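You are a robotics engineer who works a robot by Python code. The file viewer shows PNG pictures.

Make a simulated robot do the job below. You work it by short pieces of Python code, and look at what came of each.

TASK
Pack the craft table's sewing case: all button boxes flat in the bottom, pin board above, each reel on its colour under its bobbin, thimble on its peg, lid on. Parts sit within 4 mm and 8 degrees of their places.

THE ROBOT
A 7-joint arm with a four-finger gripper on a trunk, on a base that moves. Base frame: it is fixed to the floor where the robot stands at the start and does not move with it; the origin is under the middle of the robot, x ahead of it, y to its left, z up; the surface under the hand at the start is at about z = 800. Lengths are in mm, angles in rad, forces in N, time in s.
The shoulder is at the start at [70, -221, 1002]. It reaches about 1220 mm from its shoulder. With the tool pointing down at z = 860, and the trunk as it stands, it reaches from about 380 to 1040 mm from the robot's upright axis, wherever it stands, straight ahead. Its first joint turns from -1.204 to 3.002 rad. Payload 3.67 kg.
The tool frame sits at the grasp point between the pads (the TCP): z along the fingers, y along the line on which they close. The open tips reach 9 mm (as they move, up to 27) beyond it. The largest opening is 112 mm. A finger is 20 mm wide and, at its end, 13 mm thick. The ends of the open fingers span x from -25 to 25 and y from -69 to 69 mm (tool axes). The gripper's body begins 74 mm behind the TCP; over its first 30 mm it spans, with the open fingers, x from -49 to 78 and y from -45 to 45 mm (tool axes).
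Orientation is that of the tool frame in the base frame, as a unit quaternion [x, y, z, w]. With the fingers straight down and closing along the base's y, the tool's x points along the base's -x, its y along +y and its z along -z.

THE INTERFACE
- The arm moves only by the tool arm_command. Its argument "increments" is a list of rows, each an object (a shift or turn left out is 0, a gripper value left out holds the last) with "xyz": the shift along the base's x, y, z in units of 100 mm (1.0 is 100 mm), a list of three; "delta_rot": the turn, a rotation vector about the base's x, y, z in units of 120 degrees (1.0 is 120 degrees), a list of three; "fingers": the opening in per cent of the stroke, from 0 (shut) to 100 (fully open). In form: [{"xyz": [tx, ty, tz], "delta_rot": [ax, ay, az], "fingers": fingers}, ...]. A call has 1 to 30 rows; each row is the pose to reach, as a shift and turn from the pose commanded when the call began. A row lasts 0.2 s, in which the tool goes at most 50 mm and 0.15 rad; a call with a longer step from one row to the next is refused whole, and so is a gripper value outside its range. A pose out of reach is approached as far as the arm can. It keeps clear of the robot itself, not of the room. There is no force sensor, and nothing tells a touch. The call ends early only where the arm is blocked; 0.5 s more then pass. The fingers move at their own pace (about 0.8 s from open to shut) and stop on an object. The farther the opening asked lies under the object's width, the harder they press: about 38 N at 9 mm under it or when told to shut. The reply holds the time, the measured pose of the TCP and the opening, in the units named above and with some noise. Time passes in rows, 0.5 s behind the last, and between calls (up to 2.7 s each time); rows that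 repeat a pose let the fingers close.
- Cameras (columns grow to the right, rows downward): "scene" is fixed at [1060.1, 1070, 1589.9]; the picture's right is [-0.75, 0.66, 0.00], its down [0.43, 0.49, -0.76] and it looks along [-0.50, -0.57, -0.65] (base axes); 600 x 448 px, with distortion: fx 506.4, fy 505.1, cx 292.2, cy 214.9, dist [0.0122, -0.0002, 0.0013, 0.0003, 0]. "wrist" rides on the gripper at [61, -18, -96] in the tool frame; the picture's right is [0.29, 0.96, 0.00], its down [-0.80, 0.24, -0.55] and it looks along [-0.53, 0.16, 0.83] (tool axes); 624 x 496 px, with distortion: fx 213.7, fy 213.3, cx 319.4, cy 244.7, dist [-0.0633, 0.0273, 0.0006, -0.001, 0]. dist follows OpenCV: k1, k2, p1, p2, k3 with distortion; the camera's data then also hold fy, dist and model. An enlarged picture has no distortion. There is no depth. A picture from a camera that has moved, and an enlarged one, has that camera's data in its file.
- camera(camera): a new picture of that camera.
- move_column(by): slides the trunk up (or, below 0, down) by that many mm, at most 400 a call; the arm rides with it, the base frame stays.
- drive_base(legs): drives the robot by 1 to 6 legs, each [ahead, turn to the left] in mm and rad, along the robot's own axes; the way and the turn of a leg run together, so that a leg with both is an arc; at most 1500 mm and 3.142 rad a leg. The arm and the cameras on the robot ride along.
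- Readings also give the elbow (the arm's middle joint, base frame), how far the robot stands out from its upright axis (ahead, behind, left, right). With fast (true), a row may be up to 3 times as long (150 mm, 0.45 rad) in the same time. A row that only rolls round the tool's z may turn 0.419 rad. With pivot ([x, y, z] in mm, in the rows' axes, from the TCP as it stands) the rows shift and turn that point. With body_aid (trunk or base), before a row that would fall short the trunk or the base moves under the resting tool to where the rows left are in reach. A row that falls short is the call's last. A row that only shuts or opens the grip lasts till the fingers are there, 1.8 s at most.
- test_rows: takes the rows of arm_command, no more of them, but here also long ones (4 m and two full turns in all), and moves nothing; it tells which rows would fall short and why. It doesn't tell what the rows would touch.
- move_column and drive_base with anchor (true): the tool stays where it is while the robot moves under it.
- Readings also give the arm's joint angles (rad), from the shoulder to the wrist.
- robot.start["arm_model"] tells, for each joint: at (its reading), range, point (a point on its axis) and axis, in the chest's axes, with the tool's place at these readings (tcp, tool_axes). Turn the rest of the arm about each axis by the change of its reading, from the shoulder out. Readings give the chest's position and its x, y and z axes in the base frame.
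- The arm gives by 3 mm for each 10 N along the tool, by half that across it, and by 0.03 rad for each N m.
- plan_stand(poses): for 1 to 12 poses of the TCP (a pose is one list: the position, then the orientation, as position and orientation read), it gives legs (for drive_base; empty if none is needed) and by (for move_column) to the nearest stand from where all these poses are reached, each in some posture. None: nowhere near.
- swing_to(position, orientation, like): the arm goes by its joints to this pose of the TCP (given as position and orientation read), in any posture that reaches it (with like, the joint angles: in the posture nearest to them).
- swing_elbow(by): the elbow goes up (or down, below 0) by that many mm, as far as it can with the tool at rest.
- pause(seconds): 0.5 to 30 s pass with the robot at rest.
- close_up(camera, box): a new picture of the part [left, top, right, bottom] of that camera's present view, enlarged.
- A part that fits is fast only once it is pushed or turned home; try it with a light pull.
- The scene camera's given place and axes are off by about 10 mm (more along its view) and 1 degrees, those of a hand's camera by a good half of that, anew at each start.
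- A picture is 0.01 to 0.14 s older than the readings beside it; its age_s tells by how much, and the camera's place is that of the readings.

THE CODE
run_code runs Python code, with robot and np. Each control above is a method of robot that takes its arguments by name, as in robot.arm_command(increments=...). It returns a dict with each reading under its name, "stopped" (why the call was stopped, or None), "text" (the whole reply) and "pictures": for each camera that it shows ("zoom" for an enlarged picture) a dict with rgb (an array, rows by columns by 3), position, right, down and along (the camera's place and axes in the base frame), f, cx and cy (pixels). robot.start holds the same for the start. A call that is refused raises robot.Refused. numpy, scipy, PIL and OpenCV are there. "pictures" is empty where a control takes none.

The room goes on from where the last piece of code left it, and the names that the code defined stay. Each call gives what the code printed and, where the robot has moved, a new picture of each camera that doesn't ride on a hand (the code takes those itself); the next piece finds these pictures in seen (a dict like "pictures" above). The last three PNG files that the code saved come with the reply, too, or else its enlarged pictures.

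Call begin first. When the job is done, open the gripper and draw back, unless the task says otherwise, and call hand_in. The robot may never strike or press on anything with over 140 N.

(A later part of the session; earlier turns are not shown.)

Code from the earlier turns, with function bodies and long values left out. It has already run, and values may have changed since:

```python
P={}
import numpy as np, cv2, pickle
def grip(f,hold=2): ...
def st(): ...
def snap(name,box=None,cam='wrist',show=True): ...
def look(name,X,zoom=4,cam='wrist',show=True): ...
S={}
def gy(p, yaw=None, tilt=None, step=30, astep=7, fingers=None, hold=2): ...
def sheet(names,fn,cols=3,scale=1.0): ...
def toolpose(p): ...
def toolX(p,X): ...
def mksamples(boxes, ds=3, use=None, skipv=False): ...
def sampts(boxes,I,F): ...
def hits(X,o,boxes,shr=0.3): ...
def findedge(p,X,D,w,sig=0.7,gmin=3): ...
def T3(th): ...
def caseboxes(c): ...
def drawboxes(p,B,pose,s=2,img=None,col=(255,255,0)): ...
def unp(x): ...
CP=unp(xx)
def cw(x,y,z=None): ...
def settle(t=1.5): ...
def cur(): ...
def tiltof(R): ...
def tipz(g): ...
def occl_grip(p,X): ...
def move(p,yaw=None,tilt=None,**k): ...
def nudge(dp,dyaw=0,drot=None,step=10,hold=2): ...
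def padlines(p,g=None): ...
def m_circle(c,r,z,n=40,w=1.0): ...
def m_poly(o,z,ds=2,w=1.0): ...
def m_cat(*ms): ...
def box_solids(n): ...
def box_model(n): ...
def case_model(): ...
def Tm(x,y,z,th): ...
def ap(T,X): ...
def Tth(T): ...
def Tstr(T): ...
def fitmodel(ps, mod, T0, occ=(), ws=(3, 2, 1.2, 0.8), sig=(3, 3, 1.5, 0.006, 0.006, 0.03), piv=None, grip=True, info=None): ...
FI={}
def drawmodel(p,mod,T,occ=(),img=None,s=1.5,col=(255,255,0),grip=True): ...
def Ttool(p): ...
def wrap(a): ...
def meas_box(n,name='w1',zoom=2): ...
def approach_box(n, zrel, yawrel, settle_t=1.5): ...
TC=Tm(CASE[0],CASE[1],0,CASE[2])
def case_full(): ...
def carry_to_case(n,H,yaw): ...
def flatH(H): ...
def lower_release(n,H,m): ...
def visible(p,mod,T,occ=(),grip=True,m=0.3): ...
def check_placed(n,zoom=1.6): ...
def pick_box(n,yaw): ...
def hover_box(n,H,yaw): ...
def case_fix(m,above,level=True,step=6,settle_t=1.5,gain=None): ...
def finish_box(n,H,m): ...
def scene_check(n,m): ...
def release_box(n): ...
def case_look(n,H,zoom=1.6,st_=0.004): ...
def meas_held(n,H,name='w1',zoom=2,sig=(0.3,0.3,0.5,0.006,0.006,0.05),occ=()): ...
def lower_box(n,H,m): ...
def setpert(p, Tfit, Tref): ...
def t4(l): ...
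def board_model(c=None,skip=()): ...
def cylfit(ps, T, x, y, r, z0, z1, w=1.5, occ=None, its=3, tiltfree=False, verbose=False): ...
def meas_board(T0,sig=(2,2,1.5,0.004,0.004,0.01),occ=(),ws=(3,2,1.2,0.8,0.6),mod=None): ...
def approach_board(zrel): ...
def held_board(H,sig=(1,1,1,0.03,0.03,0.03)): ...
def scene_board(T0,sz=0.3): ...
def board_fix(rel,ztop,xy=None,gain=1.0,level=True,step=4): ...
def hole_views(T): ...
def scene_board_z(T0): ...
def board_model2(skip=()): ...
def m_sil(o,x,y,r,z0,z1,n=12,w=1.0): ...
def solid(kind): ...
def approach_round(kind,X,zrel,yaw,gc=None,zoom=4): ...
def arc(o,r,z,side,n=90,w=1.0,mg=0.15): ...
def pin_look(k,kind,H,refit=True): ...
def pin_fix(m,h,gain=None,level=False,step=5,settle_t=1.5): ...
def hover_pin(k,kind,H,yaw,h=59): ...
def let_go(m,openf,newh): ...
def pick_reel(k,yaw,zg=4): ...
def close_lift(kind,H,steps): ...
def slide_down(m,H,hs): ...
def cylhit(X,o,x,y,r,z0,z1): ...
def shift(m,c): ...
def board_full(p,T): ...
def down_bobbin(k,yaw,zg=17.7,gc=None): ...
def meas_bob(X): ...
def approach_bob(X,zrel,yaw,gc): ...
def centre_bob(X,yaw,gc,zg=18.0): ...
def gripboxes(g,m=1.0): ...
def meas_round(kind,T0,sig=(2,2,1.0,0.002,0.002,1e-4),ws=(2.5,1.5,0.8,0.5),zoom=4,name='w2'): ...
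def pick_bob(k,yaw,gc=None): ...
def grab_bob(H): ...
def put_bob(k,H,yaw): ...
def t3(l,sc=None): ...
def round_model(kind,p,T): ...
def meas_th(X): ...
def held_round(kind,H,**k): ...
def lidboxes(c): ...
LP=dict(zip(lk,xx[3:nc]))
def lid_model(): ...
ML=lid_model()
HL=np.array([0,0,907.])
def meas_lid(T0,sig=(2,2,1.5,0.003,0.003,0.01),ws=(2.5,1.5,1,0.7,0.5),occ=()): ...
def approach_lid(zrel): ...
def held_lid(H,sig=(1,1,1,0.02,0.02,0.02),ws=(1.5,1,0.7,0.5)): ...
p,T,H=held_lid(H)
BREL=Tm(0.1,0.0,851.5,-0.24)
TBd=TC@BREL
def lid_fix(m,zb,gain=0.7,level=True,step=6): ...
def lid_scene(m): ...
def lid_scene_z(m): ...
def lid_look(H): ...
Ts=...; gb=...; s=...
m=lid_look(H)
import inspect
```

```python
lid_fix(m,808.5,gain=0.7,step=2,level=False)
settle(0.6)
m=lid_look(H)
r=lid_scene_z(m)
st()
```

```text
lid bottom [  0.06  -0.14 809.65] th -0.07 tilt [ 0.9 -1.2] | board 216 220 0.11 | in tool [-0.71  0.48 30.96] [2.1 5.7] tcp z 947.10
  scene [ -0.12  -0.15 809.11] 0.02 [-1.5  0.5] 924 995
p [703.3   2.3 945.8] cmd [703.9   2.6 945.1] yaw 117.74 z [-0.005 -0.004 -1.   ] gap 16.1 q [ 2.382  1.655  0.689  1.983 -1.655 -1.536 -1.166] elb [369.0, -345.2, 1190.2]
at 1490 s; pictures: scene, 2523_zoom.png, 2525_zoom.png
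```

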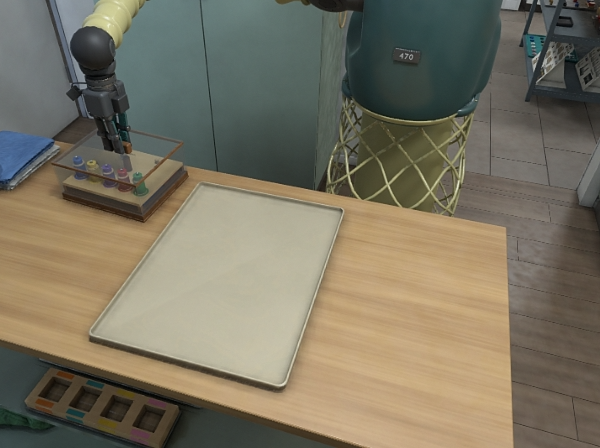

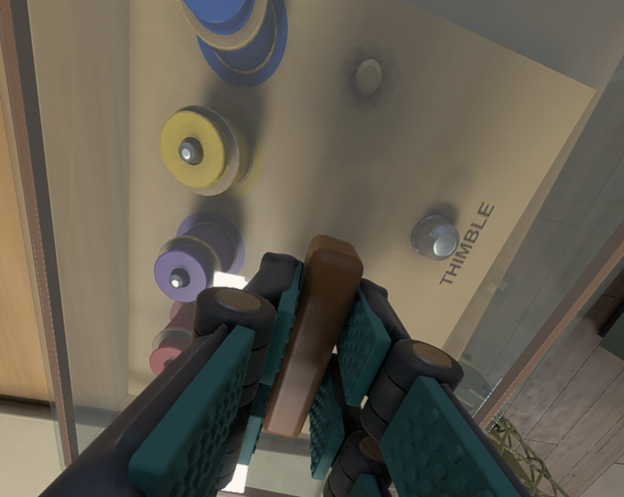

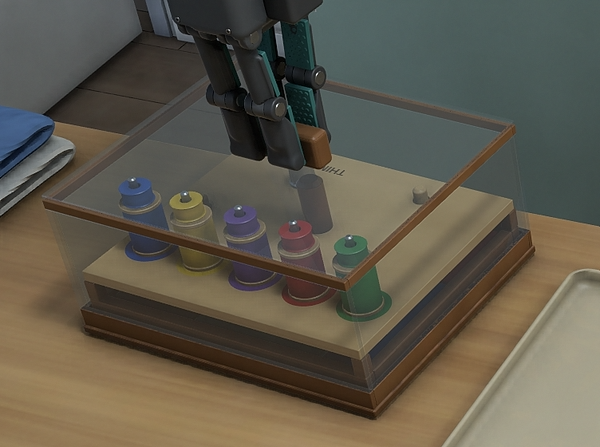

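```python
nudge([0,0,-2],step=1)
settle(0.6); st()
m=lid_look(H); r=lid_scene_z(m)
nudge([0,0,-2],step=1)
settle(0.6); st()
m=lid_look(H); r=lid_scene_z(m)
```

```text
p [703.3   2.3 945.8] cmd [703.9   2.6 943.1] yaw 117.74 z [-0.005 -0.001 -1.   ] gap 16.1 q [ 2.382  1.655  0.689  1.983 -1.655 -1.534 -1.166] elb [369.0, -345.2, 1190.2]
 lid bottom [ -0.02  -0.09 809.64] th -0.10 tilt [ 1.2 -1.9] | board 208 212 0.1 | in tool [-0.7   0.48 30.95] [1.8 5.2] tcp z 947.10
  scene [ -0.21  -0.12 809.15] 0.00 [-1.4  0.6] 941 996
p [703.2   2.4 945.8] cmd [703.9   2.6 941.1] yaw 117.74 z [-0.005 -0.001 -1.   ] gap 16.1 q [ 2.382  1.653  0.688  1.981 -1.655 -1.532 -1.168] elb [369.0, -345.2, 1190.2]
 lid bottom [ -0.04   0.   809.65] th -0.09 tilt [ 1.3 -2.7] | board 212 216 0.1 | in tool [-0.69  0.5  30.94] [1.7 4.6] tcp z 947.08
  scene [ -0.22  -0.13 809.15] 0.03 [-1.4  0.5] 901 966
at 1493 s; pictures: scene, 2533_zoom.png, 2538_zoom.png, 2540_zoom.png
```

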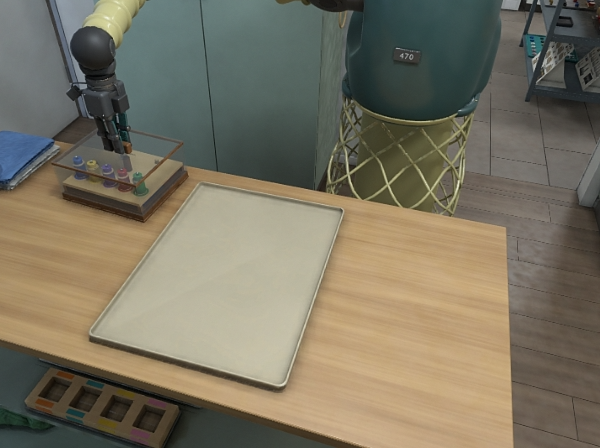

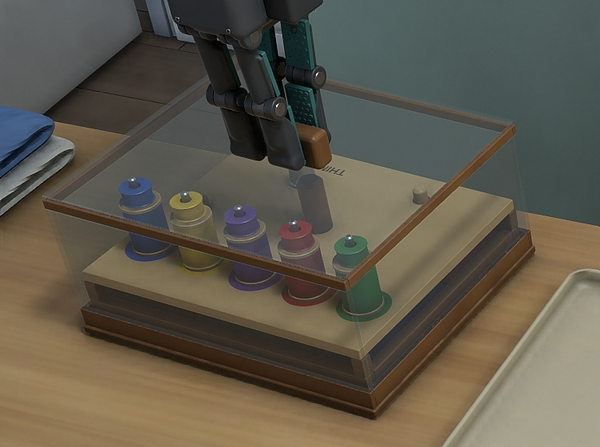

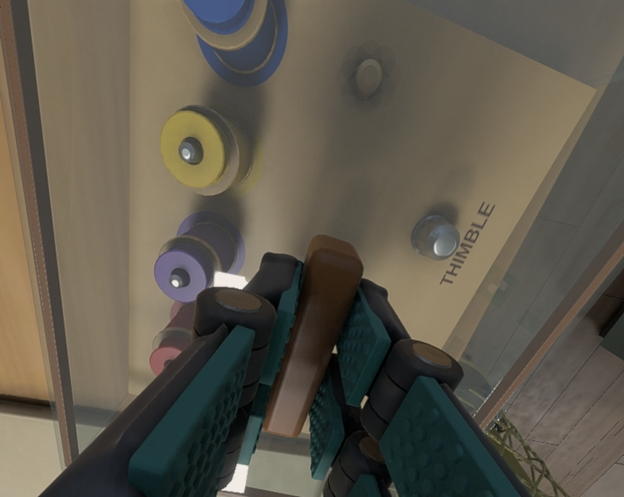

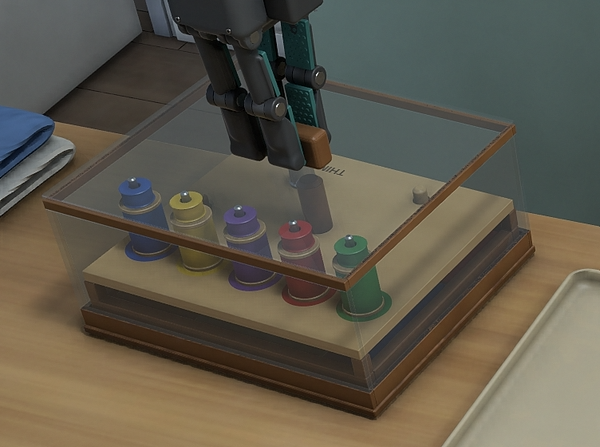

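```python
nudge([0,0,-3],step=1)
settle(0.6); st()
m=lid_look(H); r=lid_scene_z(m)
nudge([0,0,6.5],step=1.5)
settle(0.6); st()
m=lid_look(H); r=lid_scene_z(m)
ims=[]
import itertools
print(LP)
a=snap('z1',[120,185,170,225],'scene',False)
b=snap('z2',[52,170,102,210],'scene',False)
c=snap('z3',[155,155,205,195],'scene',False)
sheet(['z1','z2','z3'],'sh.png',2,1.0)
```

```text
p [703.3   2.4 945.7] cmd [703.9   2.6 938.1] yaw 117.74 z [-0.005 -0.001 -1.   ] gap 16.1 q [ 2.381  1.653  0.688  1.979 -1.653 -1.531 -1.168] elb [369.0, -345.2, 1190.2]
 lid bottom [ -0.04  -0.   809.66] th -0.08 tilt [ 1.1 -2.6] | board 212 214 0.11 | in tool [-0.68  0.59 30.88] [1.5 4.9] tcp z 947.08
  scene [ -0.2   -0.11 809.1 ] 0.02 [-1.5  0.4] 936 996
p [703.    2.3 945.7] cmd [703.9   2.6 944.6] yaw 117.64 z [-0.008 -0.005 -1.   ] gap 16.1 q [ 2.382  1.655  0.689  1.983 -1.655 -1.536 -1.166] elb [373.2, -340.9, 1188.9]
 lid bottom [ -0.12  -0.34 809.63] th -0.08 tilt [ 1.1 -1.8] | board 213 214 0.11 | in tool [-0.69  0.48 30.89] [1.8 5.2] tcp z 947.11
  scene [ -0.29  -0.27 809.17] 0.04 [-1.5  0.3] 866 923
{'A': np.float64(116.82890657281584), 'B': np.float64(99.8454776747758), 'w': np.float64(3.8048986712102586), 'z0': np.float64(800.7659924381046), 'z1': np.float64(814.1960363963974), 'z2': np.float64(897.0449795337995), 'z3': np.float64(903.3495363547025), 'hx': np.float64(34.58492114311723), 'hy': np.float64(7.825980318911123), 'h0': np.float64(910.2734149813778), 'h1': np.float64(931.009537258103)}
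at 1496 s; pictures: scene, sh.png
```

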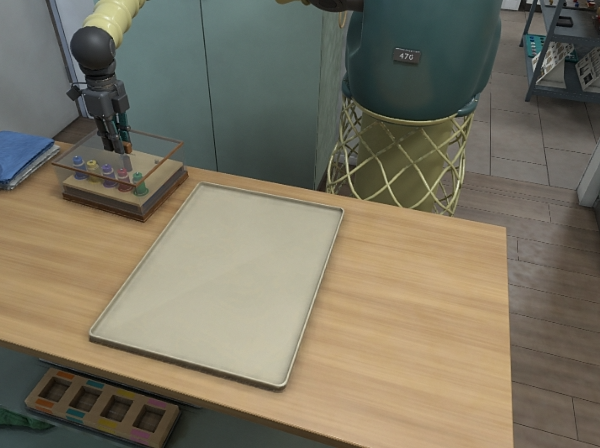

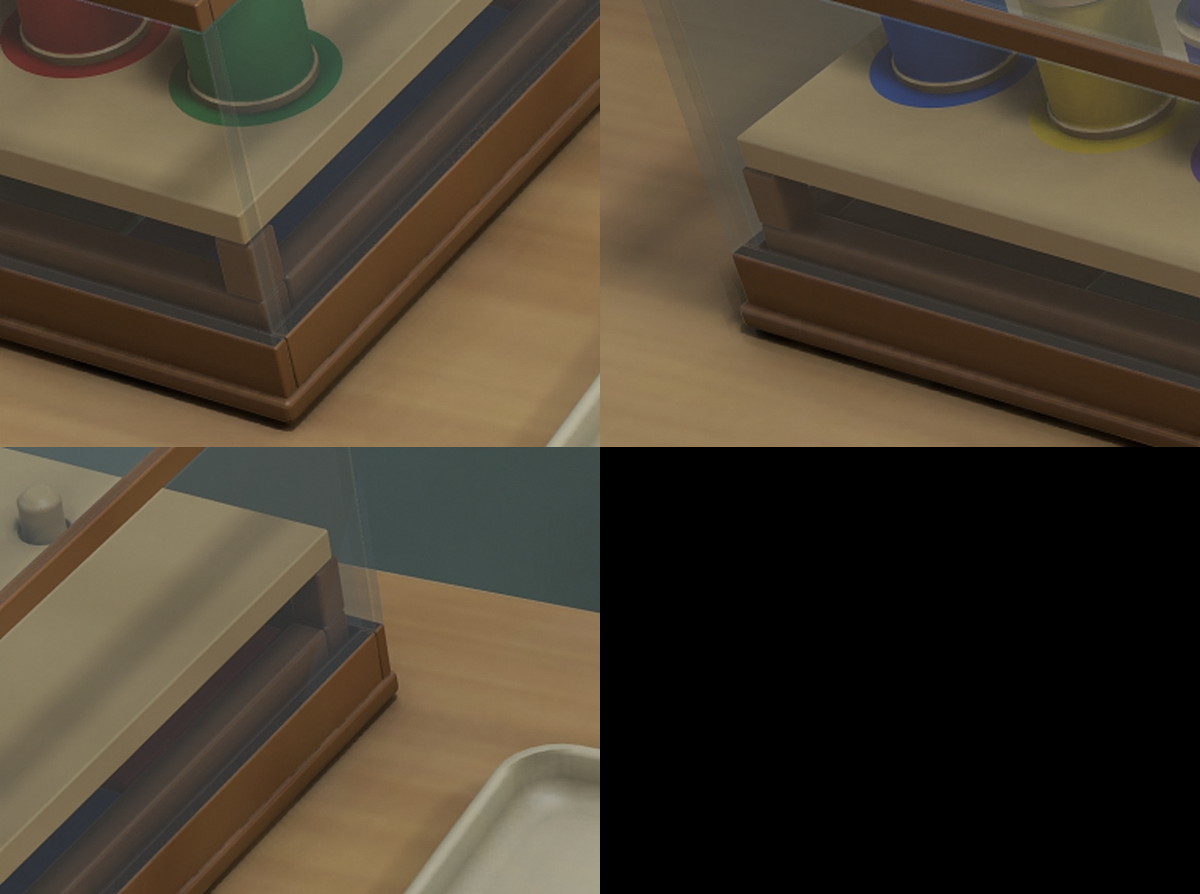

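```python
nudge([0,0,1.0],step=1)
grip(32,5)
st()
nudge([0,0,40],step=8)
settle(0.3); st()
look('s1',cw(0,0,880),3.6,cam='scene')
snap('w1',None,'wrist')
```

```text
p [702.6   3.5 945.7] cmd [703.9   2.6 945.6] yaw 117.64 z [-0.008 -0.005 -1.   ] gap 36.0 q [ 2.381  1.655  0.689  1.983 -1.655 -1.534 -1.166] elb [373.8, -343.4, 1190.7]
Traceback (most recent call last):
  File "code118", line 5, in <module>
    settle(0.3); st()
    ~~~~~~^^^^^
Refused: 0.3 is not a number from 0.5 to 30
at 1500 s; pictures: scene
```

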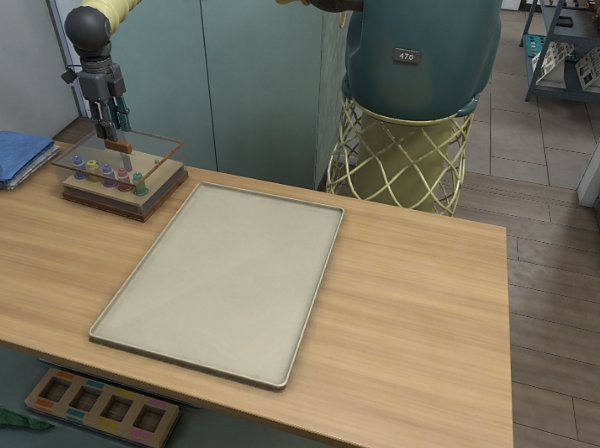

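```python
st()
nudge([0,0,80],step=15)
grip(100)
settle(0.6); st()
look('s1',cw(0,0,860),3.6,cam='scene')
snap('w1',None,'wrist')
```

```text
p [701.9   3.4 987.4] cmd [703.9   2.6 985.6] yaw 117.64 z [-0.008 -0.005 -1.   ] gap 36.0 q [ 2.414  1.658  0.742  1.988 -1.623 -1.616 -1.168] elb [371.9, -345.3, 1192.8]
p [ 701.5    1.8 1066.4] cmd [ 703.9    2.6 1065.6] yaw 117.64 z [-0.008 -0.002 -1.   ] gap 111.9 q [ 2.478  1.641  0.834  1.981 -1.55  -1.754 -1.161] elb [378.1, -338.5, 1200.0]
at 1504 s; pictures: scene, s1.png, w1.png
```

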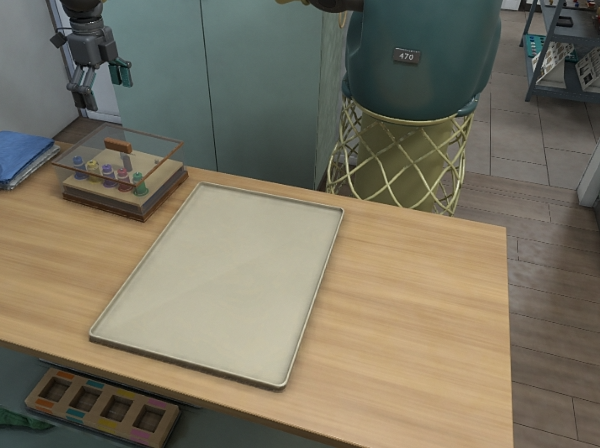

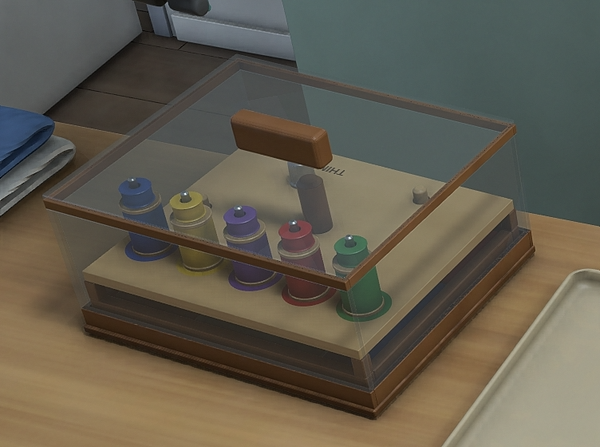

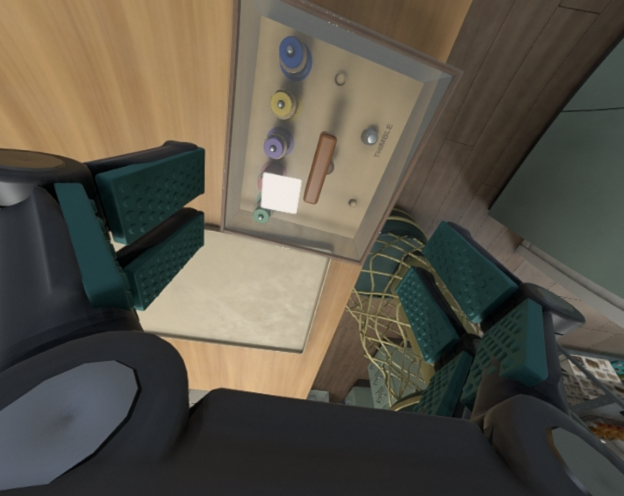

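```python
gy([600,300,1080],60)
settle(1.0); st()
look('s1',cw(0,0,860),3.6,cam='scene',show=False)
look('s2',cw(0,0,850),6,cam='scene',show=False)
snap('w1',None,'wrist',False)
snap('z1',[120,185,170,225],'scene',False)
sheet(['s1','s2','w1','z1'],'sh.png',2,1.0)
```

```text
p [ 598.9  299.9 1081.5] cmd [ 600.  300. 1080.] yaw 59.85 z [-0.006  0.003 -1.   ] gap 111.9 q [ 2.323  1.051  0.846  2.152 -1.293 -1.347  0.424] elb [516.1, -166.1, 1396.6]
at 1508 s; pictures: scene, sh.png
```

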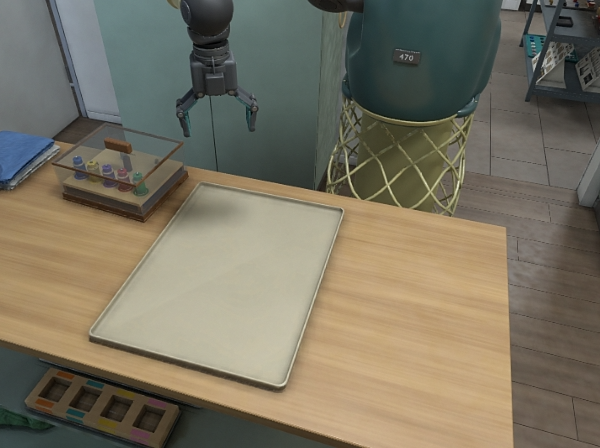

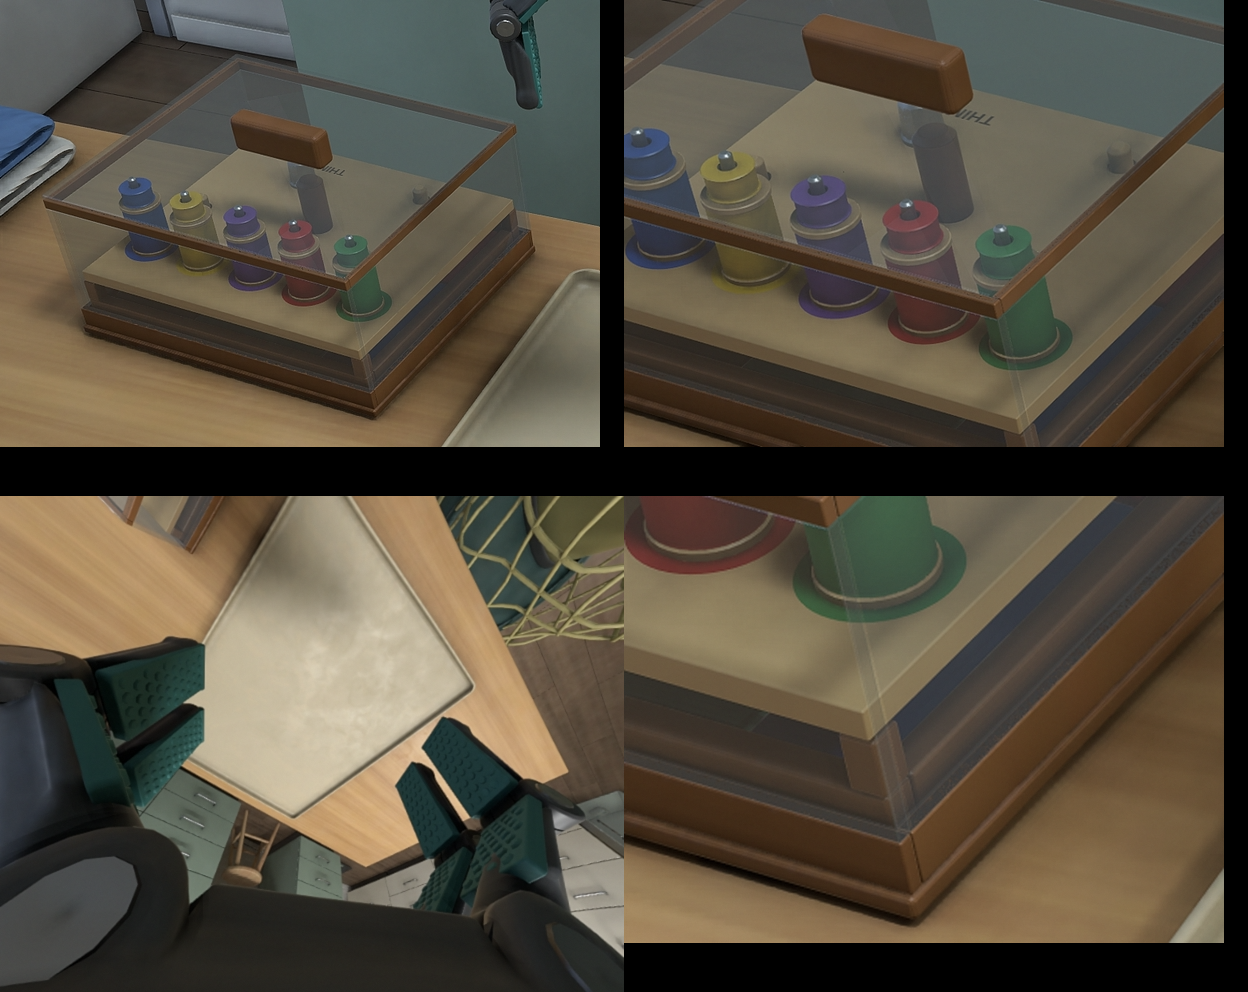

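Request:
hand_in()

```text
Handed in.
```

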